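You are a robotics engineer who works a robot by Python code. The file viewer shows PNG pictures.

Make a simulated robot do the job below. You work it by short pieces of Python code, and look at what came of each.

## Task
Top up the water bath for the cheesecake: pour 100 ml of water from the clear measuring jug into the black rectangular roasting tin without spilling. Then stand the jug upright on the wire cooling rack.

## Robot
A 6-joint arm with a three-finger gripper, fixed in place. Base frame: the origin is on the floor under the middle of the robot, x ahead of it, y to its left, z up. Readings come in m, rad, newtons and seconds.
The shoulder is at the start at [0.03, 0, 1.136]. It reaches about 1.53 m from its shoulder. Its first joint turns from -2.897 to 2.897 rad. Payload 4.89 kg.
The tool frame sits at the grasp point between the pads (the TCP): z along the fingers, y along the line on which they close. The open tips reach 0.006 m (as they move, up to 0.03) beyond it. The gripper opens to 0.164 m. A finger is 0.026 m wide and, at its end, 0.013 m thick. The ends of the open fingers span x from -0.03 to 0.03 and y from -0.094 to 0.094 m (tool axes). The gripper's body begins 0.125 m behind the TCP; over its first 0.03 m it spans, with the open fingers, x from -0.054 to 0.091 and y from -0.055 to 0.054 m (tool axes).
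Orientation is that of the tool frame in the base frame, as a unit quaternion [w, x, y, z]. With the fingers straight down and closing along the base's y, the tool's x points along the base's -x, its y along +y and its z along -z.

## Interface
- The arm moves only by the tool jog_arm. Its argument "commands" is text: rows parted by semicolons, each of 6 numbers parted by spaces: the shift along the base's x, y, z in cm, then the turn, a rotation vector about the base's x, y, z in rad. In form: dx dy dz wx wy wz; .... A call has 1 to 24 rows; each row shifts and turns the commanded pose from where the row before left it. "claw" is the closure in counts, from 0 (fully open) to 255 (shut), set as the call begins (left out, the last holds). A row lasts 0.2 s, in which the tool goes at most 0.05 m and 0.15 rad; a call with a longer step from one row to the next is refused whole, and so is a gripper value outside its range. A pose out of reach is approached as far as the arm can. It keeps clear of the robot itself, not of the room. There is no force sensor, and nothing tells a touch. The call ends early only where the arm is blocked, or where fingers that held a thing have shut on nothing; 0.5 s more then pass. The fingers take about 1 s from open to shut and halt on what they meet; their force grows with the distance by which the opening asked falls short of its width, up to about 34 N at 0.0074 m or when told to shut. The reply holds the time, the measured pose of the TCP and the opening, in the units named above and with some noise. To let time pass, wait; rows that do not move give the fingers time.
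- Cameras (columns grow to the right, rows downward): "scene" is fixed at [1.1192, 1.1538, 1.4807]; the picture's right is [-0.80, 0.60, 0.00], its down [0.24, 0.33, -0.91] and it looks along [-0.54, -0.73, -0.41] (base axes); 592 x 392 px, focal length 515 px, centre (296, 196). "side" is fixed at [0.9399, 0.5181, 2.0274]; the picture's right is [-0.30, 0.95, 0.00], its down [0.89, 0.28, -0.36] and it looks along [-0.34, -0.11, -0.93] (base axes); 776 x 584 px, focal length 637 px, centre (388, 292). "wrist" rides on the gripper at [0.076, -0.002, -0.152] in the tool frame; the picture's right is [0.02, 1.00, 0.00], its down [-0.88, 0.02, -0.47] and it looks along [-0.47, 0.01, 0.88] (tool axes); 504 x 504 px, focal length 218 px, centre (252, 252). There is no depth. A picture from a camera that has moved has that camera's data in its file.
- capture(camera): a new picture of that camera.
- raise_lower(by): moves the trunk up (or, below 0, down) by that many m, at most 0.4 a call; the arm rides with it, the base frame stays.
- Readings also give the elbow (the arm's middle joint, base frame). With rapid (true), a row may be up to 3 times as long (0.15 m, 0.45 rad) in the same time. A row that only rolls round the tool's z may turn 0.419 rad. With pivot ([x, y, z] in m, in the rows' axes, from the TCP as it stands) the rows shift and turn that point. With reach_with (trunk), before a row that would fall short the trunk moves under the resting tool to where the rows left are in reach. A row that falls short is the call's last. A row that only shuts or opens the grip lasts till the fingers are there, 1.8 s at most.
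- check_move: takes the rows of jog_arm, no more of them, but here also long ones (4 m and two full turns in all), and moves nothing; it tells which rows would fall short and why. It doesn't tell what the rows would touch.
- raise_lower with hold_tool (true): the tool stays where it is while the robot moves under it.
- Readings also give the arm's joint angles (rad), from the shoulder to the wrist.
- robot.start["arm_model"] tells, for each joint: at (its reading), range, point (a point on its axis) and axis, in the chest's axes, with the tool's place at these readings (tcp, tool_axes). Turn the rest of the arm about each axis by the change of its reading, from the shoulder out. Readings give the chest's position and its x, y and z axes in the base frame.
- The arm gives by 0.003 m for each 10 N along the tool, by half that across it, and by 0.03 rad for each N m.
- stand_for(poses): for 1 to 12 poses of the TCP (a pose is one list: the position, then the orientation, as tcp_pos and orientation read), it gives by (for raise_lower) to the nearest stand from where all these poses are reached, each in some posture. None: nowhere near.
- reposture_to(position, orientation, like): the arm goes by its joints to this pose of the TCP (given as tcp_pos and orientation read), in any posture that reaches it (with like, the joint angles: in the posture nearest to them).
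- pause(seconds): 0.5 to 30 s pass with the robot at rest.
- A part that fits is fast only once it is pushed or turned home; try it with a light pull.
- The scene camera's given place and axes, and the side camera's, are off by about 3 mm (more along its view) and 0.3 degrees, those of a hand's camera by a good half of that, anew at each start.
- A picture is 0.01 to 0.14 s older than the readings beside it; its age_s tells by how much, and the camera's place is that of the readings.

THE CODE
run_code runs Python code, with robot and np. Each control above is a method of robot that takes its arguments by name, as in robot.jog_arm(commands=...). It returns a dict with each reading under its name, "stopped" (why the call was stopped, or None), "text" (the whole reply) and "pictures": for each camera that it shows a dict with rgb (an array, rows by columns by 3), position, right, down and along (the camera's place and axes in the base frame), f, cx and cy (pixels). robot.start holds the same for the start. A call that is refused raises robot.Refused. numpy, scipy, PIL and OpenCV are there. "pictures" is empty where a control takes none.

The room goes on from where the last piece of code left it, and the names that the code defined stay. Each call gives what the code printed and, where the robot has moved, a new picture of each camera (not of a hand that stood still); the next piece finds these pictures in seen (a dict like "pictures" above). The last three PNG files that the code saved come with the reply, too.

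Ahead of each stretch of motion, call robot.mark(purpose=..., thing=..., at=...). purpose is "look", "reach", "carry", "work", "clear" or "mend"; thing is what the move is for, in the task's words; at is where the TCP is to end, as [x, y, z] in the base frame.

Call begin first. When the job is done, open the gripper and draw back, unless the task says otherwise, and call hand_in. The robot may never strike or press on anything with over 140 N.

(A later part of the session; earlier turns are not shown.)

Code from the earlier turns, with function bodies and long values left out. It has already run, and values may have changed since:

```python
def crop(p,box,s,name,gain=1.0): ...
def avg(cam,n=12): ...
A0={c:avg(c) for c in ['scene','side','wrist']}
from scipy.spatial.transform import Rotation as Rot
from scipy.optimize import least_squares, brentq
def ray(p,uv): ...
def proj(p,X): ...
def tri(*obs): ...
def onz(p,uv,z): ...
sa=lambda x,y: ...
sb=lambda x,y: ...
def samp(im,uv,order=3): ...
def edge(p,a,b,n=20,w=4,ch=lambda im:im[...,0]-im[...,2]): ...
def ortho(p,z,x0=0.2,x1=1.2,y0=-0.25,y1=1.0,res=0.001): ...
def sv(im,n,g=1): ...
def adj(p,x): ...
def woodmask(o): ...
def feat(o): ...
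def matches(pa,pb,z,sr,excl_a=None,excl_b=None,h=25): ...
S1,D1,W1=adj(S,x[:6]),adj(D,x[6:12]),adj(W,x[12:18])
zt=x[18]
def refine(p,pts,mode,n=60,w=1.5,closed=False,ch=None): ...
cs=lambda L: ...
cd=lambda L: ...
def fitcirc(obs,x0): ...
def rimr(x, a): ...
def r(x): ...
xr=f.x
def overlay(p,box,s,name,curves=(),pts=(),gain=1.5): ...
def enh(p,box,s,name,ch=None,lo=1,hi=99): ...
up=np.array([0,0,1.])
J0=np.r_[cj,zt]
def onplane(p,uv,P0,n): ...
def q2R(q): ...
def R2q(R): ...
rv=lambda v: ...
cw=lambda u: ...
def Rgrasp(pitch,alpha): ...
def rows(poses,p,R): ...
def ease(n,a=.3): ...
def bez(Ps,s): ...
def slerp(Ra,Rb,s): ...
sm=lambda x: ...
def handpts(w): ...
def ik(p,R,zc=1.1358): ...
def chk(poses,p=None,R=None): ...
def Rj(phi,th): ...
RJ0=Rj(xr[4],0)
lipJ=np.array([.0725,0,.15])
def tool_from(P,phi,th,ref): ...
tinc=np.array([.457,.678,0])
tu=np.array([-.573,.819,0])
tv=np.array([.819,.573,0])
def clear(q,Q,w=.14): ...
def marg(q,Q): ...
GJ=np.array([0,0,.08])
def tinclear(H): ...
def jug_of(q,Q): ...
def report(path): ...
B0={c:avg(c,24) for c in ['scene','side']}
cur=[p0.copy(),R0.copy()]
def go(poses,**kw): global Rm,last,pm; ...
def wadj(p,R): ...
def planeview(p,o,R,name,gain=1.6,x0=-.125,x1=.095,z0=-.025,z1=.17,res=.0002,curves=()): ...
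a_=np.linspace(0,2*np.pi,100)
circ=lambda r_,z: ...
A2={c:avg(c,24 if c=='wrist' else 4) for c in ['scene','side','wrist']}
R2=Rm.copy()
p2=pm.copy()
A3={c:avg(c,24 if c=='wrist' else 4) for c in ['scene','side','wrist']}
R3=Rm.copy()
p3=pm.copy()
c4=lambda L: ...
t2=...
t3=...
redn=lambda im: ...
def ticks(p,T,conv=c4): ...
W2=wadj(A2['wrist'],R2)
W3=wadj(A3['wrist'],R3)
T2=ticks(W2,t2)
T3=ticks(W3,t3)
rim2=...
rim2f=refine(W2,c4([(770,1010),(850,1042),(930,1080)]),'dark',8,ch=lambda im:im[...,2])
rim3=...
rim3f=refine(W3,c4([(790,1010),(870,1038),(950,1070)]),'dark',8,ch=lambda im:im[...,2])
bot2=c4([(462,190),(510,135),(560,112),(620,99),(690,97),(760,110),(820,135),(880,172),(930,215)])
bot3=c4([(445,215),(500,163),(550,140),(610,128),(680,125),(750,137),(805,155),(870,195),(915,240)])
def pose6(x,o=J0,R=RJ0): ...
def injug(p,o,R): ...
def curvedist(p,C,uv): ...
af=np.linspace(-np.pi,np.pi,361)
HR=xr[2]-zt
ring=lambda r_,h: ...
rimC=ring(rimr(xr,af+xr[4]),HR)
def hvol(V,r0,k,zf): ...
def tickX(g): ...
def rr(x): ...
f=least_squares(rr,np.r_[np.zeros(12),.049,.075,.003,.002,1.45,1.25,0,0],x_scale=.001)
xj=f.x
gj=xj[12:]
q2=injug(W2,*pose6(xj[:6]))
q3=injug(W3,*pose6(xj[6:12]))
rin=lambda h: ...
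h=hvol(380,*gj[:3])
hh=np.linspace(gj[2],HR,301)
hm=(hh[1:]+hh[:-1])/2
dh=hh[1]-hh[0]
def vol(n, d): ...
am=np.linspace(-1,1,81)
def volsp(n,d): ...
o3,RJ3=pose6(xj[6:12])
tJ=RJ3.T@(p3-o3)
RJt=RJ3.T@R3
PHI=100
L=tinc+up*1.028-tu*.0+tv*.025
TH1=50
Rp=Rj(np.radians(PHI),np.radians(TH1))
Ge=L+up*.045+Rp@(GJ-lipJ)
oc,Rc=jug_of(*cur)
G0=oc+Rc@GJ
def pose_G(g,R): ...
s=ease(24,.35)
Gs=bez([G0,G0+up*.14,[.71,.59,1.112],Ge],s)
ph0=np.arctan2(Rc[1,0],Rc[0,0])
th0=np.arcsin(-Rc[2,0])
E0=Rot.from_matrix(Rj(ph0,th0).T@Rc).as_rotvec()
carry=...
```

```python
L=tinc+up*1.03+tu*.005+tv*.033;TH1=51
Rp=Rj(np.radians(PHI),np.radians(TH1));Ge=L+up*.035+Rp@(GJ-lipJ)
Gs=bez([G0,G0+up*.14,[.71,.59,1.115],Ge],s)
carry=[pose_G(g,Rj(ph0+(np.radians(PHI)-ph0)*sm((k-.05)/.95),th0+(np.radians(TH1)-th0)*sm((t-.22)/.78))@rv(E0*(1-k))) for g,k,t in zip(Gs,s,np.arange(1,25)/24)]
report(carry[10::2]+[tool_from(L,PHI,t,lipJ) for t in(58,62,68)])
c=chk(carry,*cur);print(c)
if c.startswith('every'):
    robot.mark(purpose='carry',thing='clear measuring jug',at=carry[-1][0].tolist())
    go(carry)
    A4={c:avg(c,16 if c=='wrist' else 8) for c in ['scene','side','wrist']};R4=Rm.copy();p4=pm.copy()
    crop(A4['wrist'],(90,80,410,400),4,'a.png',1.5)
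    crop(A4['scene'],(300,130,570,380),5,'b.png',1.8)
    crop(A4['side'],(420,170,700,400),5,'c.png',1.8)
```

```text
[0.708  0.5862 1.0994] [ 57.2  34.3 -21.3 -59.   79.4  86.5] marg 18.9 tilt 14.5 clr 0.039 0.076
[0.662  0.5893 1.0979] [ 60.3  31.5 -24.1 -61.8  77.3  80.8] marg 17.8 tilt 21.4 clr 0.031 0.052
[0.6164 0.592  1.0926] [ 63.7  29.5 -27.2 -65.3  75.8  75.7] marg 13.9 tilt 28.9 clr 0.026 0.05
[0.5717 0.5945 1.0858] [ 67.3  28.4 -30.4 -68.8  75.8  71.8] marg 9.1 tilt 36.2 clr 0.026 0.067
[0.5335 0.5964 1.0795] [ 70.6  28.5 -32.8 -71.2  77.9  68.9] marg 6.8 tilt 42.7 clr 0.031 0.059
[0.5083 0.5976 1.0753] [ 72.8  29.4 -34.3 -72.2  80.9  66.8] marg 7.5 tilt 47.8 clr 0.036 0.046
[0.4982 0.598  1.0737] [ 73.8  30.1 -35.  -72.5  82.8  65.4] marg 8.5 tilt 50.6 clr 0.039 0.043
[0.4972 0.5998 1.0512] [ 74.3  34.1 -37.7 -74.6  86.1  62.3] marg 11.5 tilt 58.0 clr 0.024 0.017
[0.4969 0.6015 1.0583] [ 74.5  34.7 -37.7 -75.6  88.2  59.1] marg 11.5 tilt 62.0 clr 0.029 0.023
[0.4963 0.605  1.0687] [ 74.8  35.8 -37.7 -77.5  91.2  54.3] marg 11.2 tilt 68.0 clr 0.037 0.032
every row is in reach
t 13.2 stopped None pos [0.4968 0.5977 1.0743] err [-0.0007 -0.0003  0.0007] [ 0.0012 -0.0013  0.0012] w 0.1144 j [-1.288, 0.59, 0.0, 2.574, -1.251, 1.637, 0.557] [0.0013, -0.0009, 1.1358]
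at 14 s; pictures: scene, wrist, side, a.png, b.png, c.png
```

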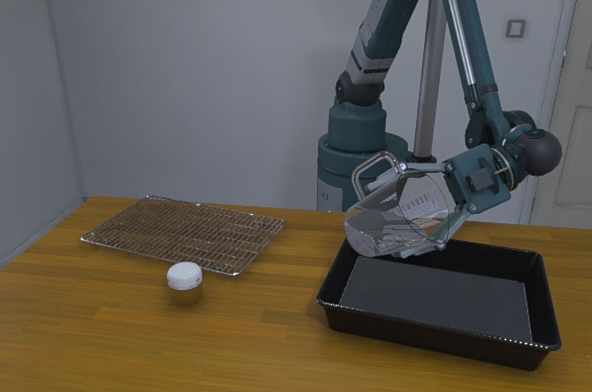

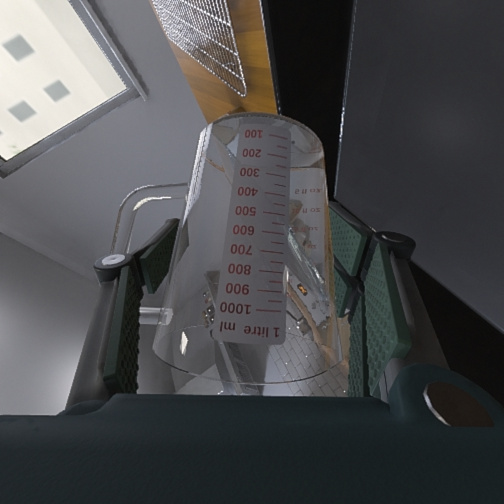

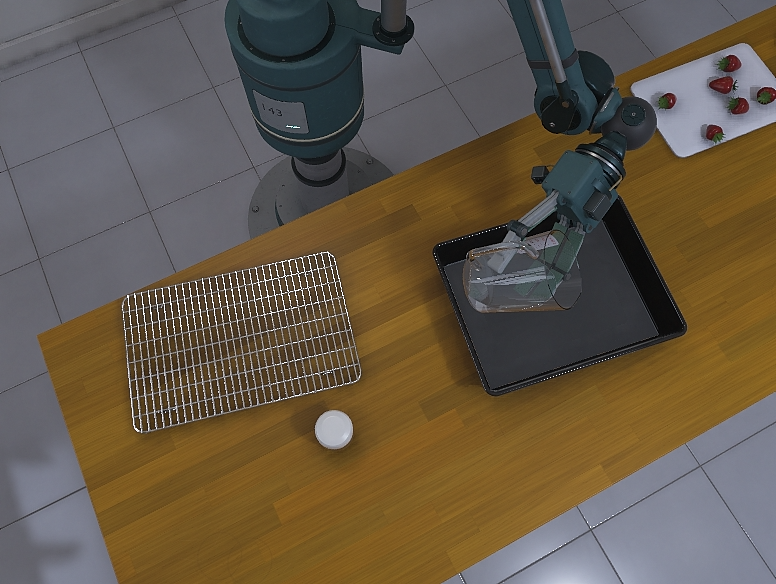

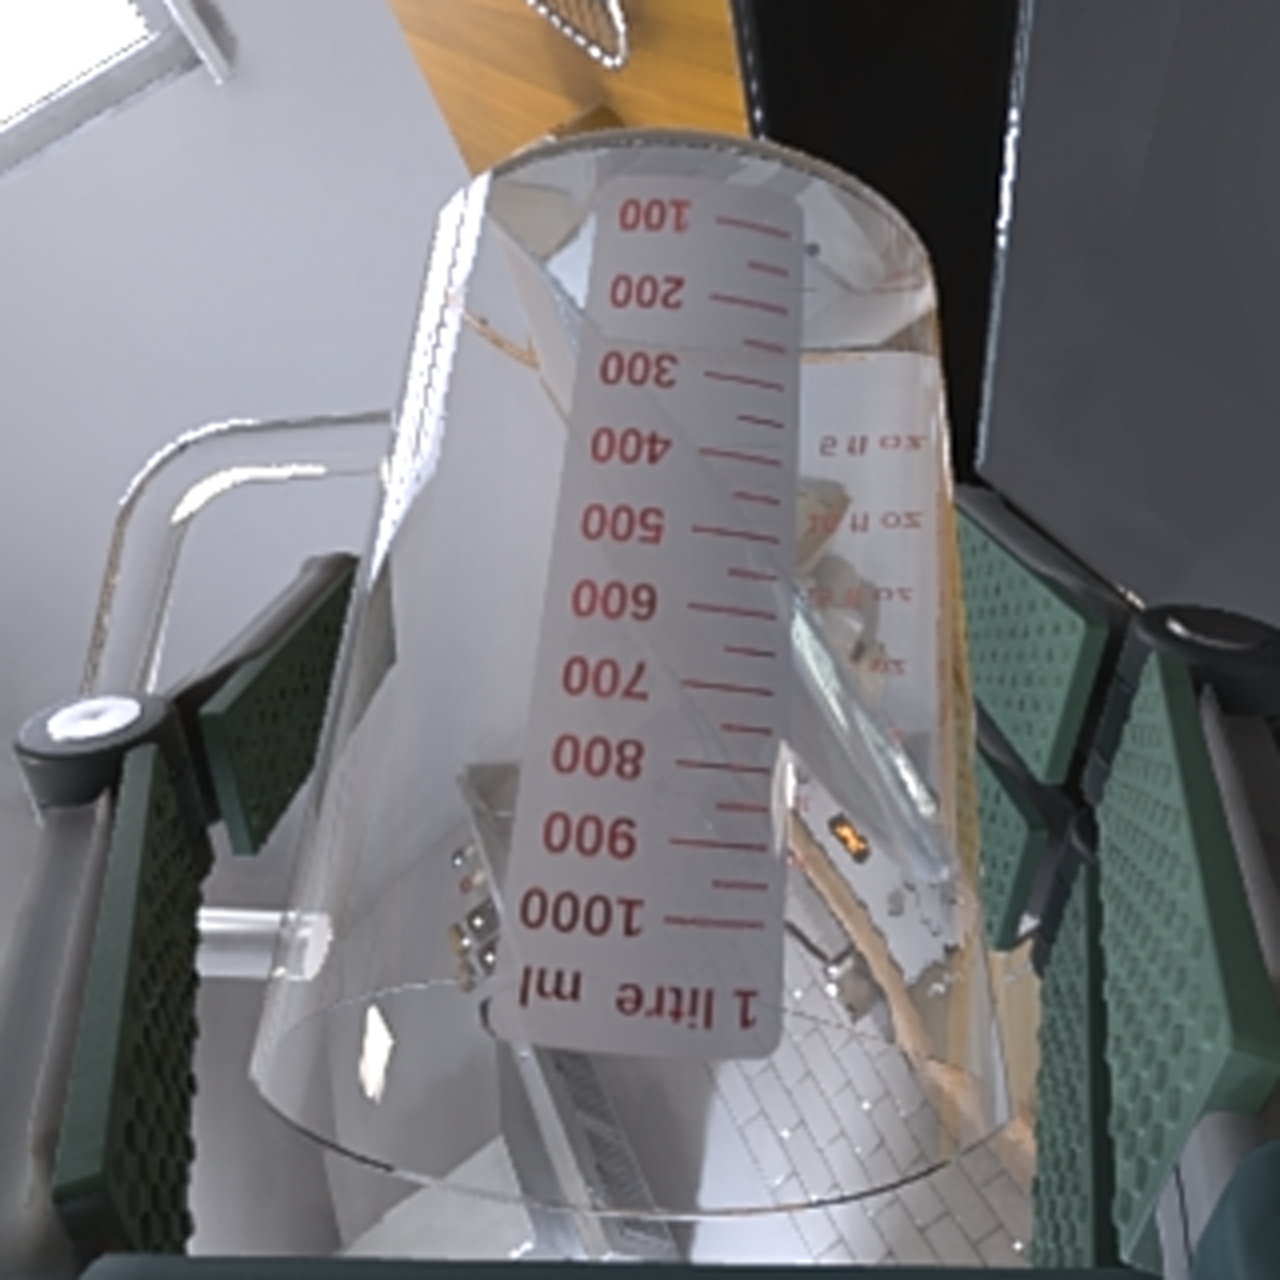

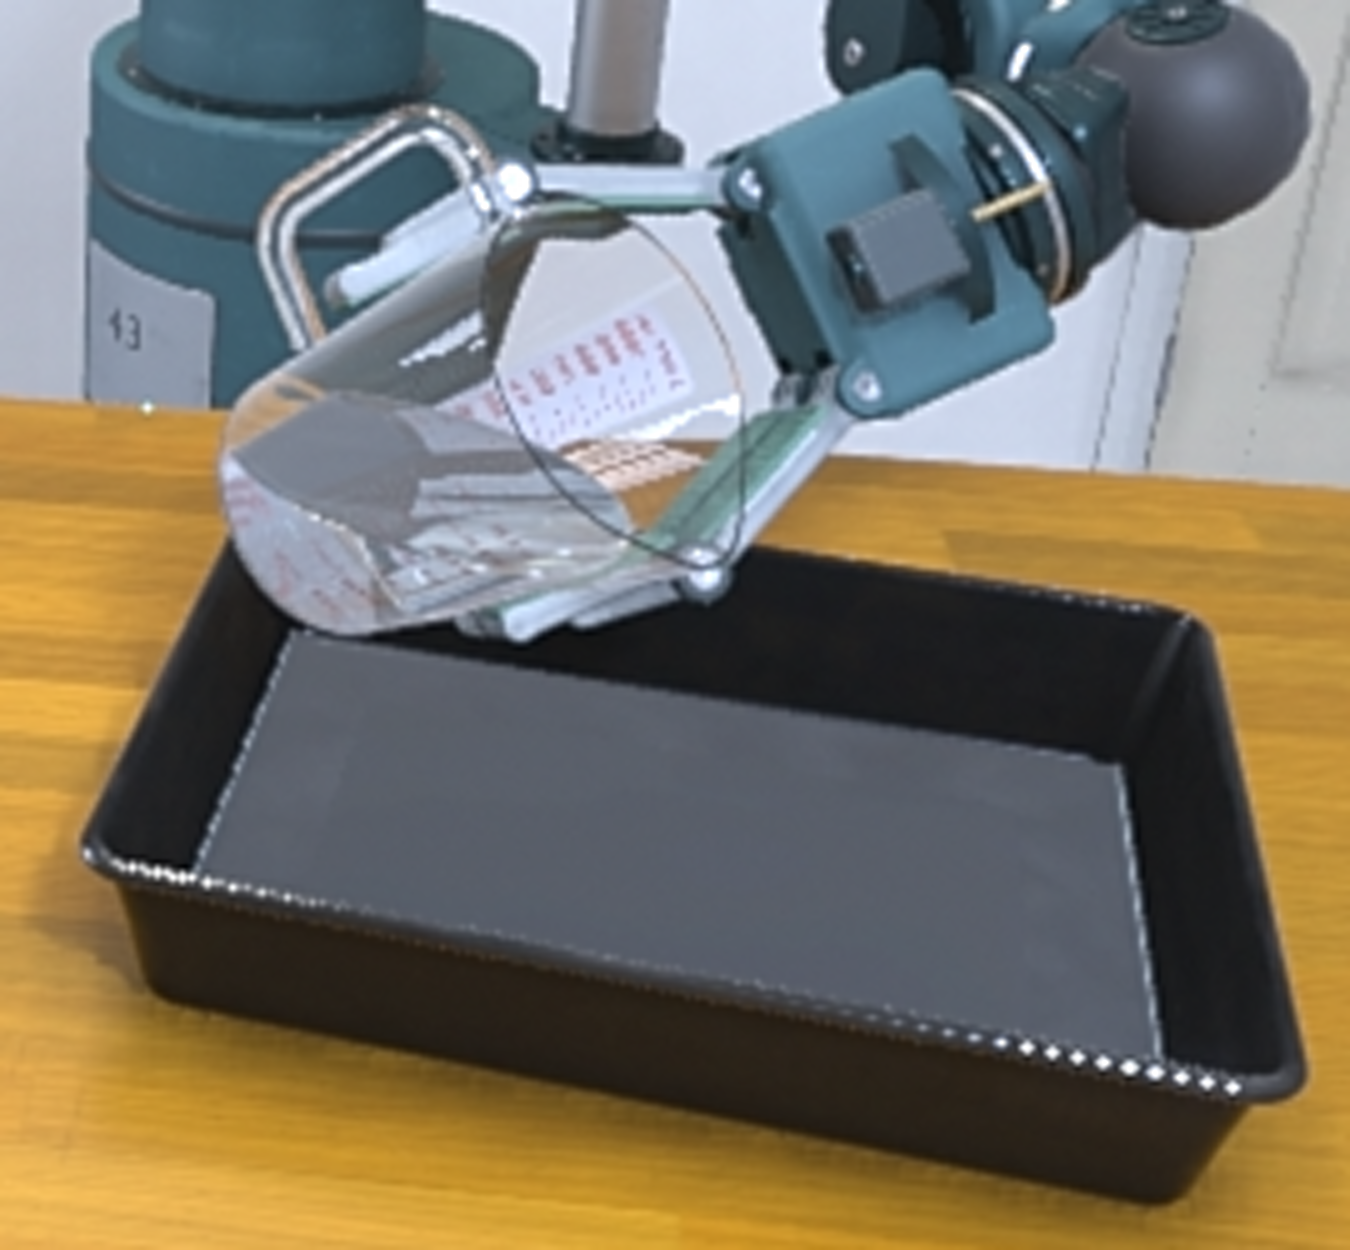

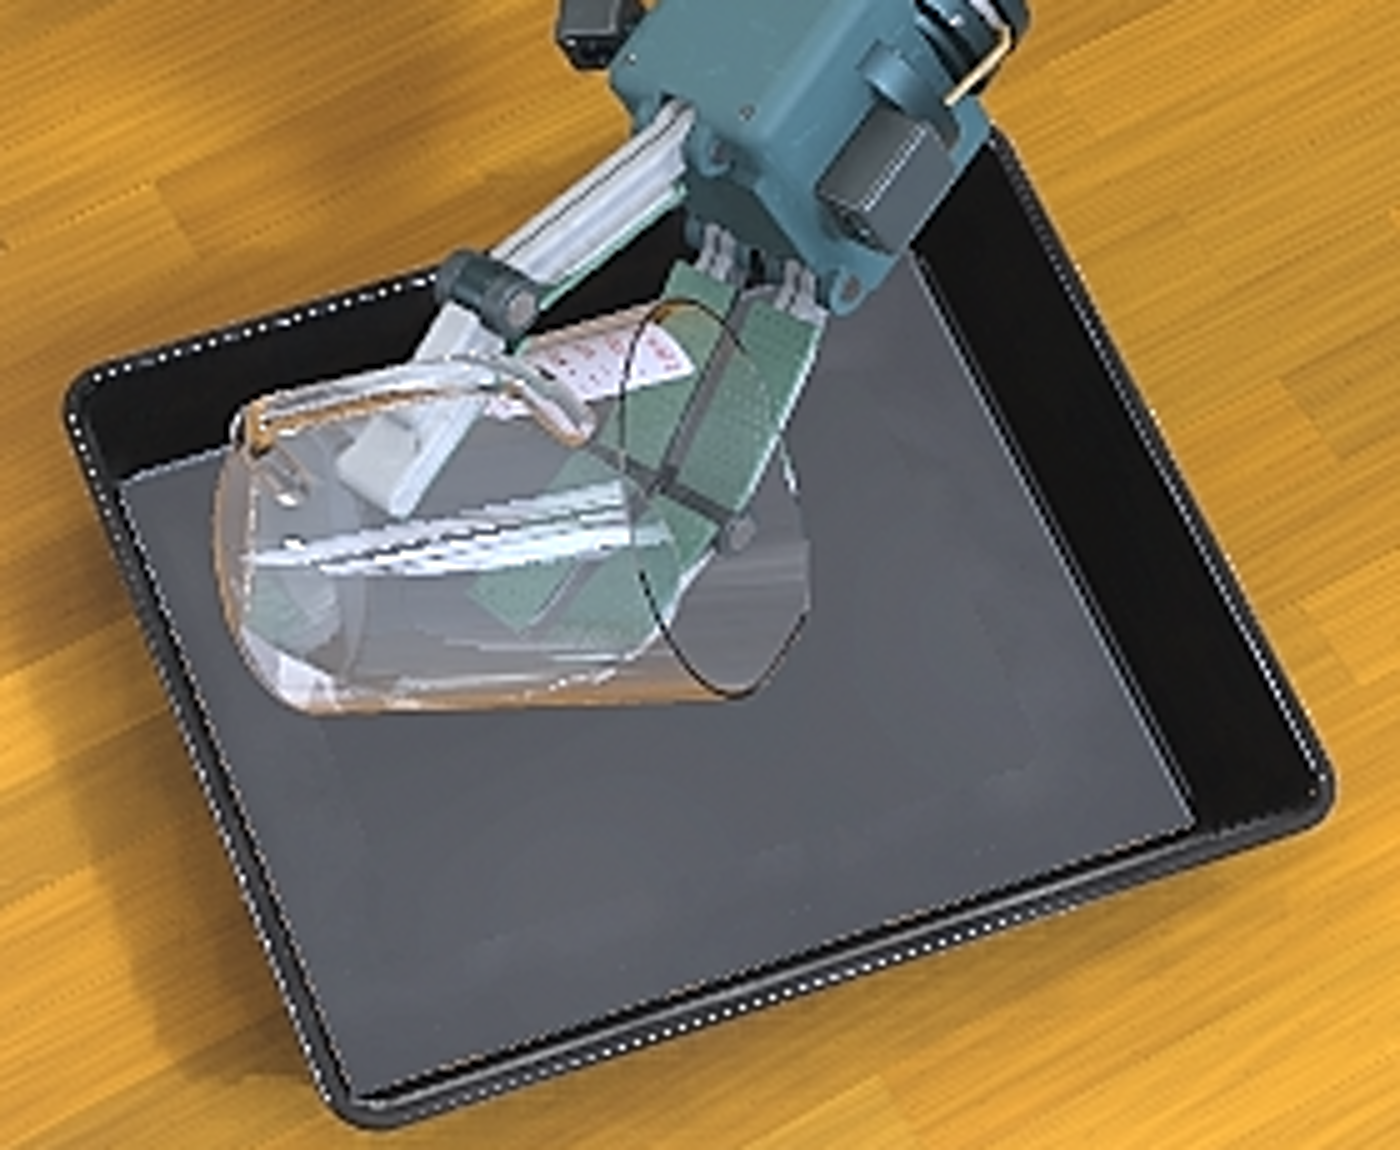

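```python
def waterline(n,V):
    d=brentq(lambda d:vol(n,d)-V,-.1,.2)
    c=n[0]*np.cos(af)+n[1]*np.sin(af);rb=gj[0]-gj[1]*gj[2]
    h=(d-rb*c)/(n[2]+gj[1]*c);ok=h>=gj[2]
    return np.c_[rin(h)*np.cos(af),rin(h)*np.sin(af),h][ok],d
CJ3=np.stack([q3['right'],q3['down'],q3['along']],1)
def jugpose(w,R):
    w=wadj(w,R);C=np.stack([w['right'],w['down'],w['along']],1);Q=C@CJ3.T
    return w,w['position']-Q@q3['position'],Q
W4,o4,Q4=jugpose(A4['wrist'],R4);n4=Q4[2];print('tilt',np.degrees(np.arccos(n4[2])),n4)
T4=ticks(W4,t3);print((np.vstack(list(T4.values()))-np.vstack(list(T3.values()))).round(2).T)
wl,d4=waterline(n4,378)
q4=injug(W4,o4,Q4)
overlay(q4,(195,110,345,330),6,'a.png',curves=[wl[::3]],gain=1.8)
fx=lambda p,c:dict(c,rgb=p['rgb'])
overlay(fx(A4['scene'],S1),(335,160,460,270),10,'b.png',curves=[o4+wl[::3]@Q4.T,o4+rimC[::3]@Q4.T],gain=1.8)
enh(W4,(215,150,300,270),11,'c.png',None,8,92)
def edgeshift(a,b,P,Q,w=3):
    P=np.array(P,float);Q=np.array(Q,float);t=Q-P;Ln=np.linalg.norm(t);t/=Ln;nn=np.array([-t[1],t[0]])
    s=np.arange(-6,6.01,.05);uv=P+np.arange(0,Ln,.5)[None,:,None]*t+s[:,None,None]*nn;out=[]
    for im in(a,b):
        pr=samp(im['rgb'].mean(2),uv).mean(1);lo,hi=pr[:30].mean(),pr[-30:].mean();pr=(pr-lo)/(hi-lo)
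        if lo>hi: pr=1-pr[::-1]
        i=np.argmax(pr>.5);x=np.interp(.5,pr[i-1:i+1],s[i-1:i+1]);out.append(x if lo<hi else -x)
    return out[1]-out[0],nn,out[0]
ES=[('scene',S1,(385,260.5),(450,271)),('scene',S1,(460,272.5),(515,281)),('scene',S1,(524.5,286),(531,335)),('scene',S1,(356,263),(341,300)),('side',D1,(610,232),(657,330)),('side',D1,(500,386),(650,339)),('side',D1,(452,282),(490,383))]
def tinrise(A):
    o=[]
    for c,C,P_,Q_ in ES:
        d,nn,x0=edgeshift(B0[c],A[c],P_,Q_);X=onz(C,(np.array(P_)+Q_)/2,.917)
        u,v=(X-tinc)@tu/.165,(X-tinc)@tv/.125;outw=tu*np.sign(u) if abs(u)>abs(v) else tv*np.sign(v)
        g=(proj(C,X+.001*(up+.2*outw))-proj(C,X))@nn;o.append((round(float(d/g),2),round(float(g),2)))
    return o
print(tinrise(A4));print(tinrise(A0))
print([((onz(D1,u,.917)-tinc)@tu,(onz(D1,u,.917)-tinc)@tv) for u in [sb(888,234),sb(1205,139),(420+1195/5,170+826/5),(420+362/5,170+1095/5)]])
```

```text
tilt 50.808413770950594 [-0.775   0.0013  0.6319]
[[-0.16 -0.17 -0.31 -0.01 -0.32  0.02 -0.21 -0.87 -0.18 -0.08 -0.09  0.03 -0.37 -0.62 -0.08  0.89  0.09  1.83 -0.02  0.04]
 [ 0.05  0.29  0.26  0.3   0.35  0.19  0.35  0.05  0.23  0.23  0.32  0.23  0.24  0.17  0.36  0.19  0.21  0.31  0.27  0.15]]
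Traceback (most recent call last):
  File "code21", line 35, in <module>
    print(tinrise(A4));print(tinrise(A0))
          ~~~~~~~^^^^
  File "code21", line 31, in tinrise
    d,nn,x0=edgeshift(B0[c],A[c],P_,Q_);X=onz(C,(np.array(P_)+Q_)/2,.917)
            ~~~~~~~~~^^^^^^^^^^^^^^^^^^
  File "code21", line 25, in edgeshift
    i=np.argmax(pr>.5);x=np.interp(.5,pr[i-1:i+1],s[i-1:i+1]);out.append(x if lo<hi else -x)
                         ~~~~~~~~~^^^^^^^^^^^^^^^^^^^^^^^^^^^
ValueError: array of sample points is empty
at 14 s; pictures: a.png, b.png, c.png
```

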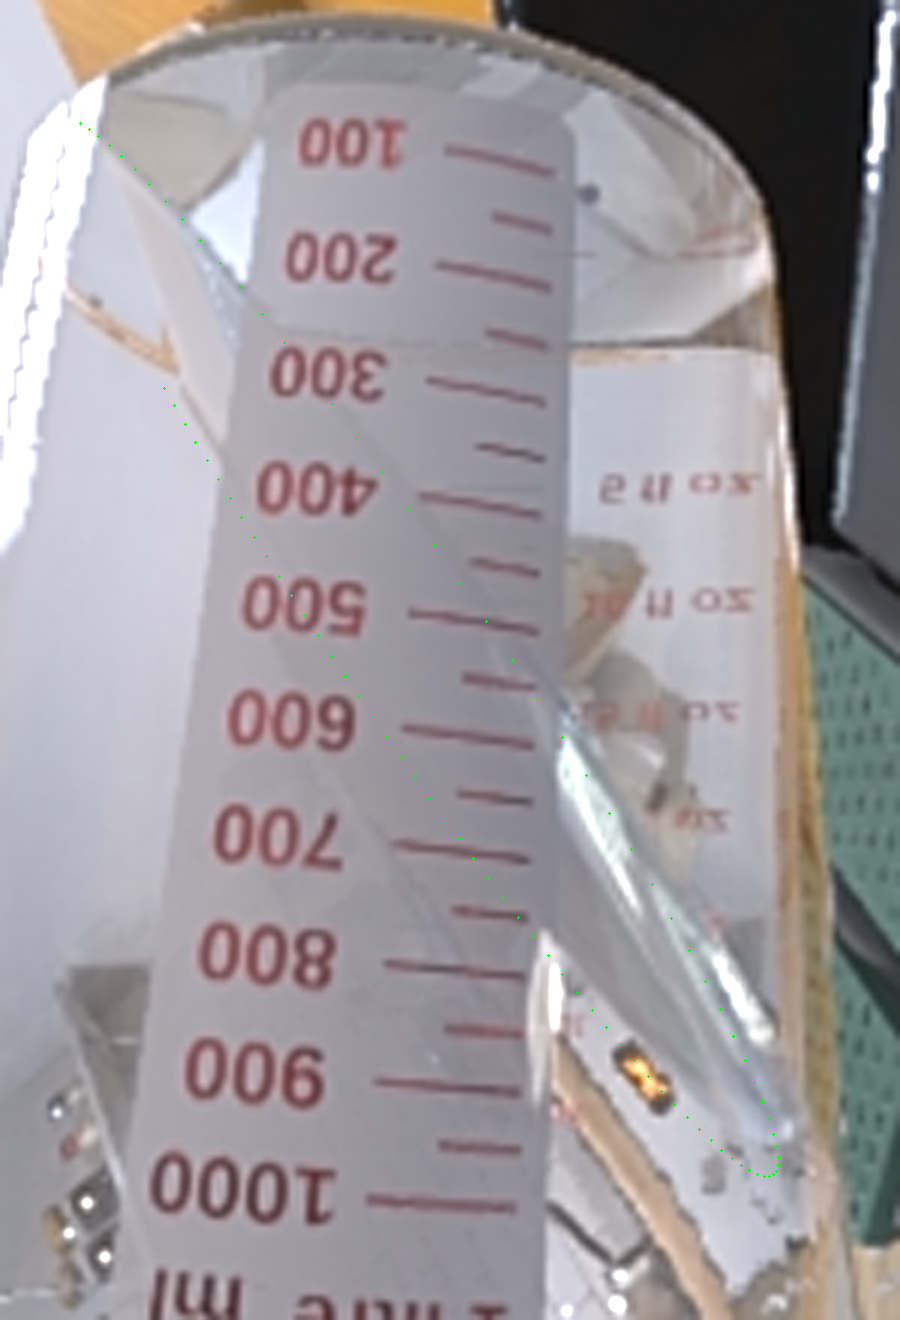

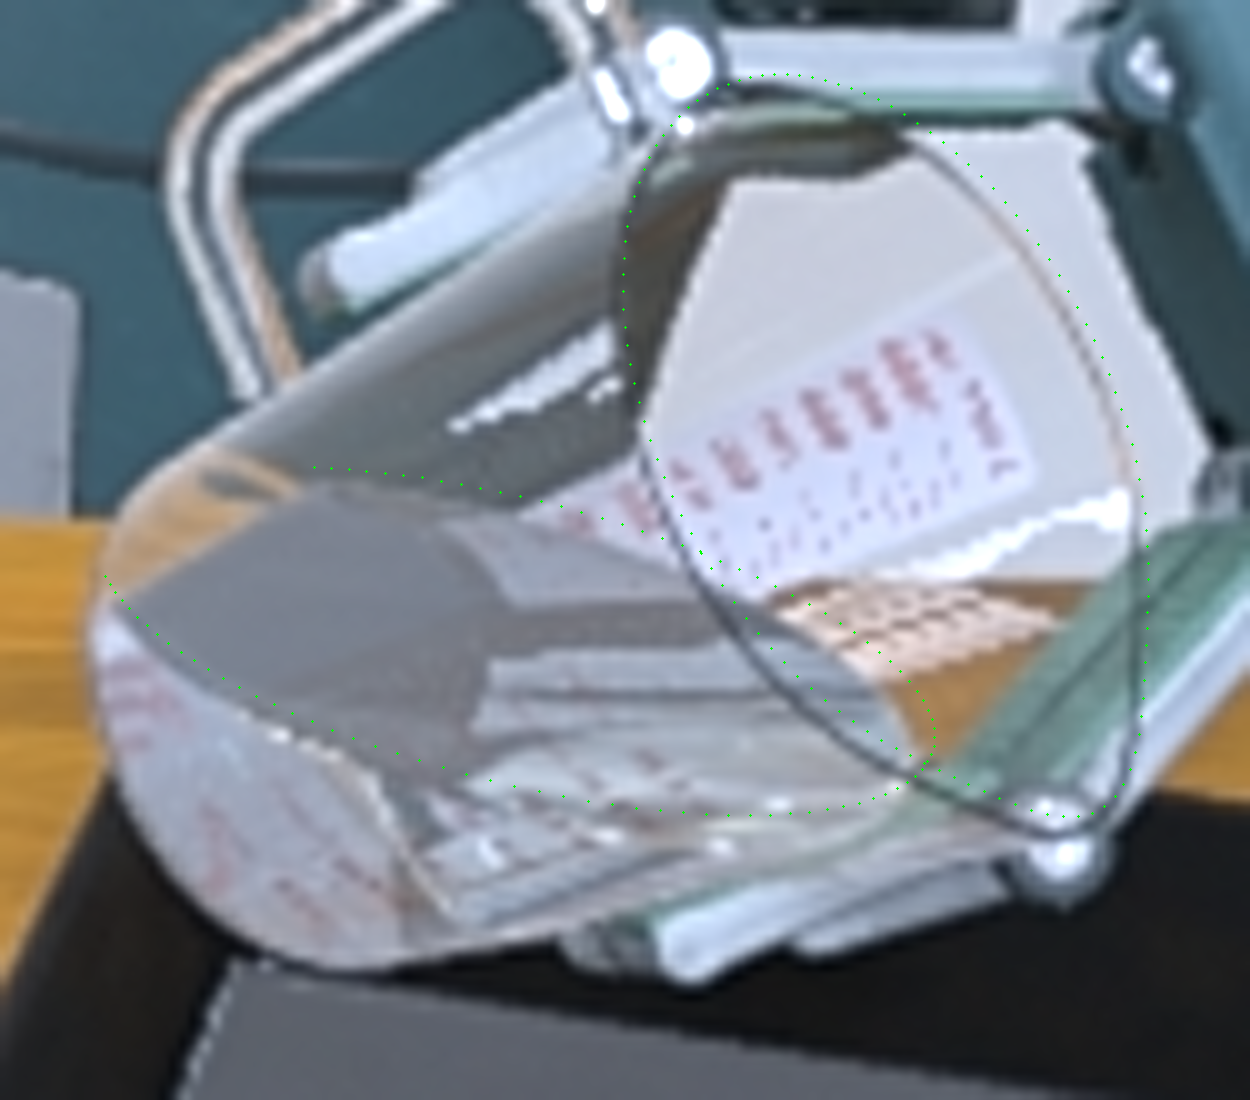

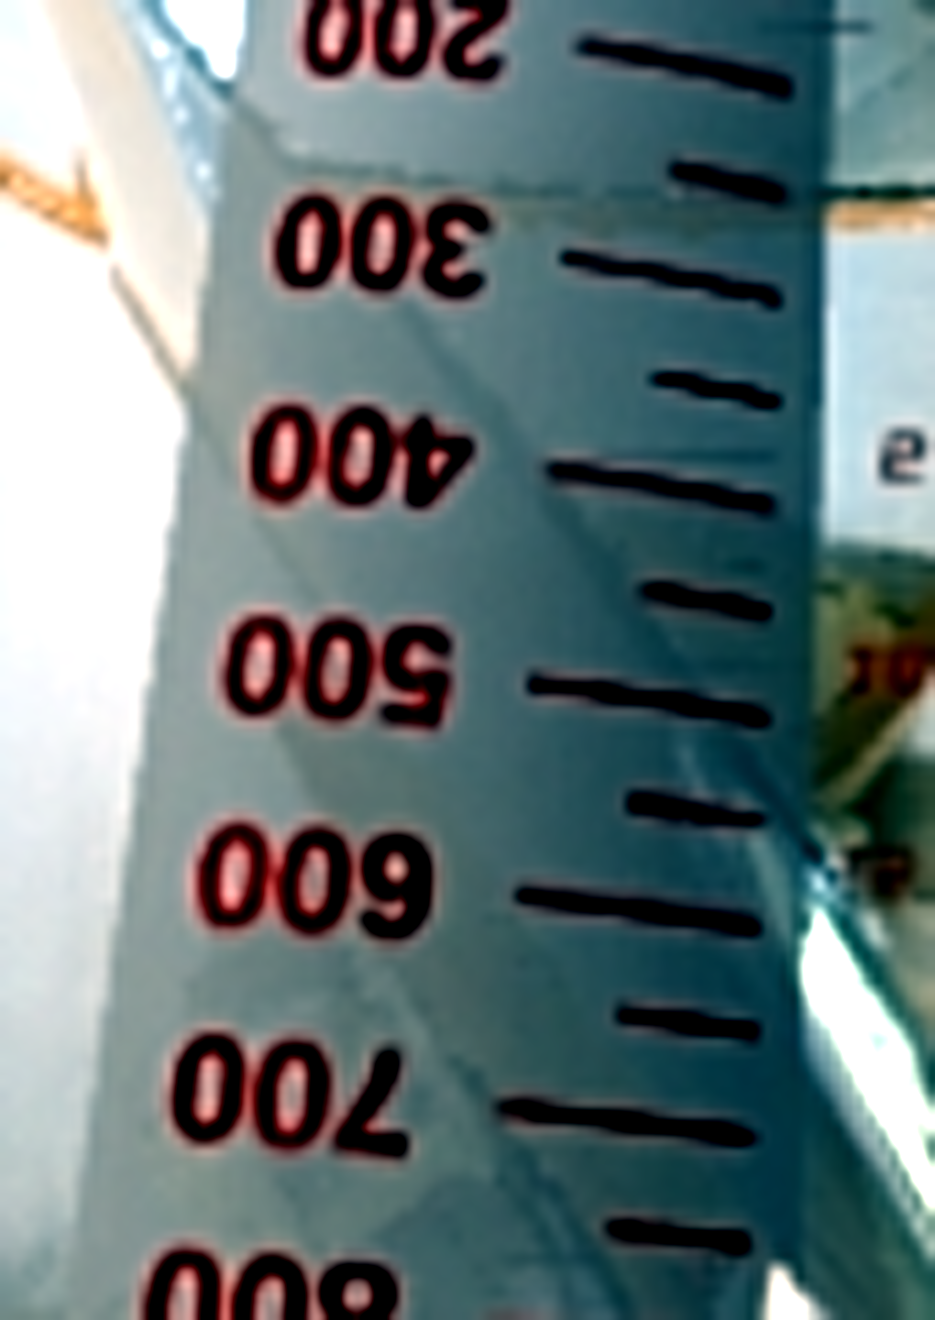

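```python
def hitcone(q,uv,far=False):
    d=ray(q,uv);o=q['position'];k=gj[1];rb=gj[0]-k*gj[2]
    A=d[:,0]**2+d[:,1]**2-(k*d[:,2])**2;B=2*(d[:,0]*o[0]+d[:,1]*o[1]-(rb+k*o[2])*k*d[:,2]);C=o[0]**2+o[1]**2-(rb+k*o[2])**2
    t=(-B+(1 if far else -1)*np.sqrt(B*B-4*A*C))/(2*A);return o+t[:,None]*d
def vols(q,n,uv,far=False): return np.array([vol(n,n@X) for X in hitcone(q,np.array(uv,float),far)])
u=refine(W4,np.array([(415,325),(465,385),(520,462)])/11+[215,150],'dark',10);print(vols(q4,n4,u).round())
u=refine(W4,np.array([(560,515),(620,585)])/11+[215,150],'dark',5);print(vols(q4,n4,u).round())
u=refine(W4,c4([(510,228),(545,265),(580,308)]),'dark',10);print(vols(q4,n4,u).round())
u=refine(W4,c4([(812,622),(850,680),(890,735)]),'edge',10);print(vols(q4,n4,u).round())
def scenefit(A,o,Q,V,show=None):
    p=fx(A['scene'],S1);n=Q[2];x=np.array([-.0012,.0022])
    for it in range(3):
        oo=o+x[0]*p['right']+x[1]*p['down'];U=proj(p,oo+rimC@Q.T)
        pts=np.vstack([refine(p,U[a:b:4],'dark',20,1.2) for a,b in[(95,165),(255,310)]]+[refine(p,U[183:215:4],'dark',10,1.2)])
        f=least_squares(lambda x:curvedist(p,o+x[0]*p['right']+x[1]*p['down']+rimC@Q.T,pts),x,loss='soft_l1',f_scale=.2,x_scale=.001);x=f.x
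    oo=o+x[0]*p['right']+x[1]*p['down'];q=injug(p,oo,Q)
    wl,_=waterline(n,V);a=np.degrees(np.arctan2(wl[:,1],wl[:,0]))
    u=refine(q,proj(q,wl[(a>20)&(a<115)][::3]),'edge',30,2.)
    print('rim off',x,np.std(f.fun).round(2),'scene V',vols(q,n,u,True).round())
    if show: overlay(q,(335,165,470,325),8,show,curves=[wl[::3],rimC[::3]],pts=[u],gain=1.8)
    return q
qs4=scenefit(A4,o4,Q4,378,'a.png')
def edgeshift(a,b,P,Q):
    P=np.array(P,float);Q=np.array(Q,float);t=Q-P;Ln=np.linalg.norm(t);t/=Ln;nn=np.array([-t[1],t[0]])
    s=np.arange(-6,6.01,.05);uv=P+np.arange(0,Ln,.5)[None,:,None]*t+s[:,None,None]*nn
    pa,pb=[samp(im['rgb'].mean(2),uv).mean(1) for im in(a,b)]
    g=np.abs(np.gradient(pa))*(abs(s)<2.5);c=s[g.argmax()];m=abs(s-c)<2.2
    def e(d):
        y=np.interp(s[m]+d,s,pb);return -np.corrcoef(pa[m],y)[0,1]
    ds=np.arange(-1.5,1.5,.005);return ds[np.argmin([e(d) for d in ds])],nn,c
print(tinrise(A4));print(tinrise(A0))
print([(round((onz(D1,u,.917)-tinc)@tu,4),round((onz(D1,u,.917)-tinc)@tv,4)) for u in [sb(888,234),sb(1205,139),(420+1195/5,170+826/5),(420+362/5,170+1095/5)]])
```

```text
[370. 372. 373. 371. 370. 371. 363. 367. 370. 359.]
[366. 365. 363. 360. 354.]
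[376. 376. 377. 375. 374. 379. 379. 380. 379. 379.]
[371. 368. 369. 359. 356. 352.]
rim off [-0.0017  0.0027] 0.09 scene V [360. 360. 361. 363. 389. 356. 359. 358. 361. 361. 359. 357. 361. 362. 358. 366. 371. 362. 363. 361. 364. 365. 421. 427. 361. 433. 387. 371. 373. 376.]
[(-0.02, -0.47), (0.0, -0.49), (0.0, -0.28), (-0.02, 0.24), (0.07, -0.36), (-1.1, 0.02), (-3.76, -0.01)]
[(0.0, -0.47), (0.01, -0.49), (0.0, -0.28), (-0.0, 0.24), (0.0, -0.36), (-0.0, 0.02), (0.0, -0.01)]
[(np.float64(-0.1644), np.float64(-0.1215)), (np.float64(0.1632), np.float64(-0.1251)), (np.float64(0.1644), np.float64(0.1215)), (np.float64(-0.1594), np.float64(0.1244))]
at 14 s; pictures: a.png
```

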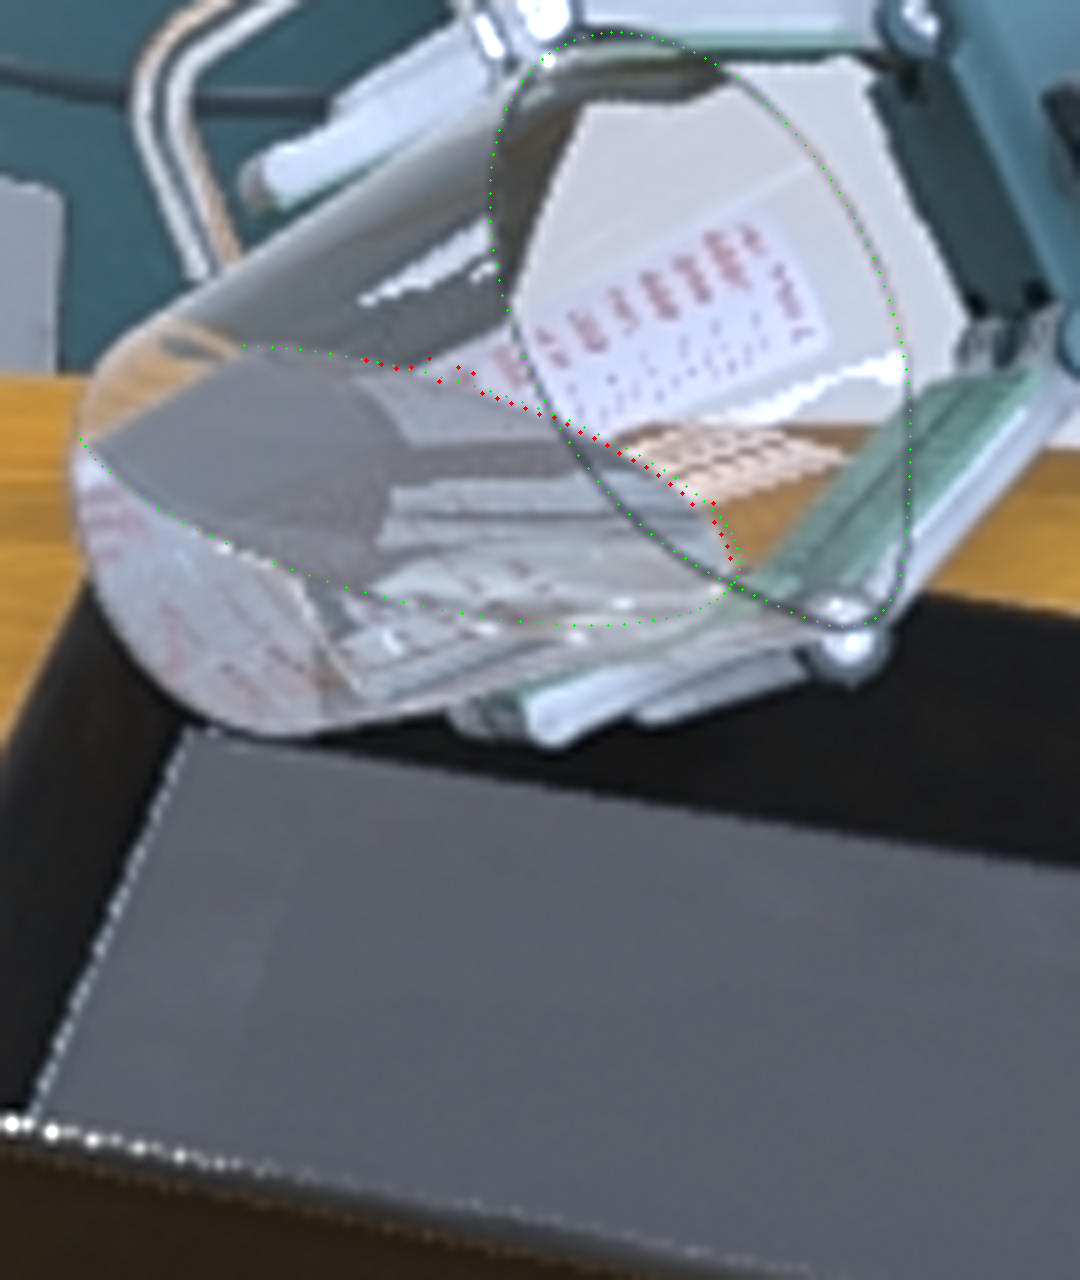

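```python
ES=ES[:5]
s=ease(13,.45)
pour=[tool_from(L+up*(.035*(1-k)+.003*k),PHI,51+8.5*k,lipJ) for k in s]
L=L+up*.003
report(pour[2::3]);c=chk(pour,*cur);print(c)
def look(n=12):
    A={c:avg(c,n if c=='wrist' else 4) for c in ['scene','side','wrist']}
    w,o,Q=jugpose(A['wrist'],Rm);print('tilt',np.degrees(np.arccos(Q[2,2])).round(2),'sd',[round(float(A[c]['sd']),2) for c in A],'tin ml',[round(d*80.4) for d,g in tinrise(A)])
    return A,w,o,Q
if c.startswith('every'):
    robot.mark(purpose='work',thing='pour 100 ml of water into the black rectangular roasting tin',at=pour[-1][0].tolist())
    r5=go(pour)
    print(list(r5['pictures']))
    im=robot.capture(camera='scene')['pictures']['scene'];crop(im,(330,140,560,360),5,'a.png',1.8)
    A5,W5,o5,Q5=look()
    crop(A5['scene'],(330,140,560,360),5,'b.png',1.8)
    crop(W5,(90,80,410,400),4,'c.png',1.6)
```

```text
[0.4975 0.5982 1.0719] [ 73.9  30.6 -35.3 -72.8  83.4  64.7] marg 9.7 tilt 51.9 clr 0.038 0.041
[0.4974 0.5988 1.0663] [ 74.1  31.9 -36.1 -73.6  84.8  63.3] marg 10.8 tilt 54.7 clr 0.034 0.034
[0.4972 0.5998 1.0602] [ 74.3  33.3 -37.  -74.5  86.2  61.7] marg 11.3 tilt 57.9 clr 0.03 0.026
[0.4971 0.6004 1.057 ] [ 74.3  34.1 -37.5 -74.9  86.9  60.9] marg 11.5 tilt 59.4 clr 0.028 0.023
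every row is in reach
t 16.6 stopped None pos [0.4971 0.6003 1.0574] err [ 0.     -0.0001  0.0005] [ 0.0046  0.0008 -0.001 ] w 0.1144 j [-1.297, 0.665, 0.0, 2.62, -1.326, 1.688, 0.433] [0.0013, -0.0009, 1.1358]
[]
tilt 59.33 sd [0.95, 0.84, 4.62] tin ml [-230, 77, -62, -158, -334]
at 18 s; pictures: scene, wrist, side, a.png, b.png, c.png
```

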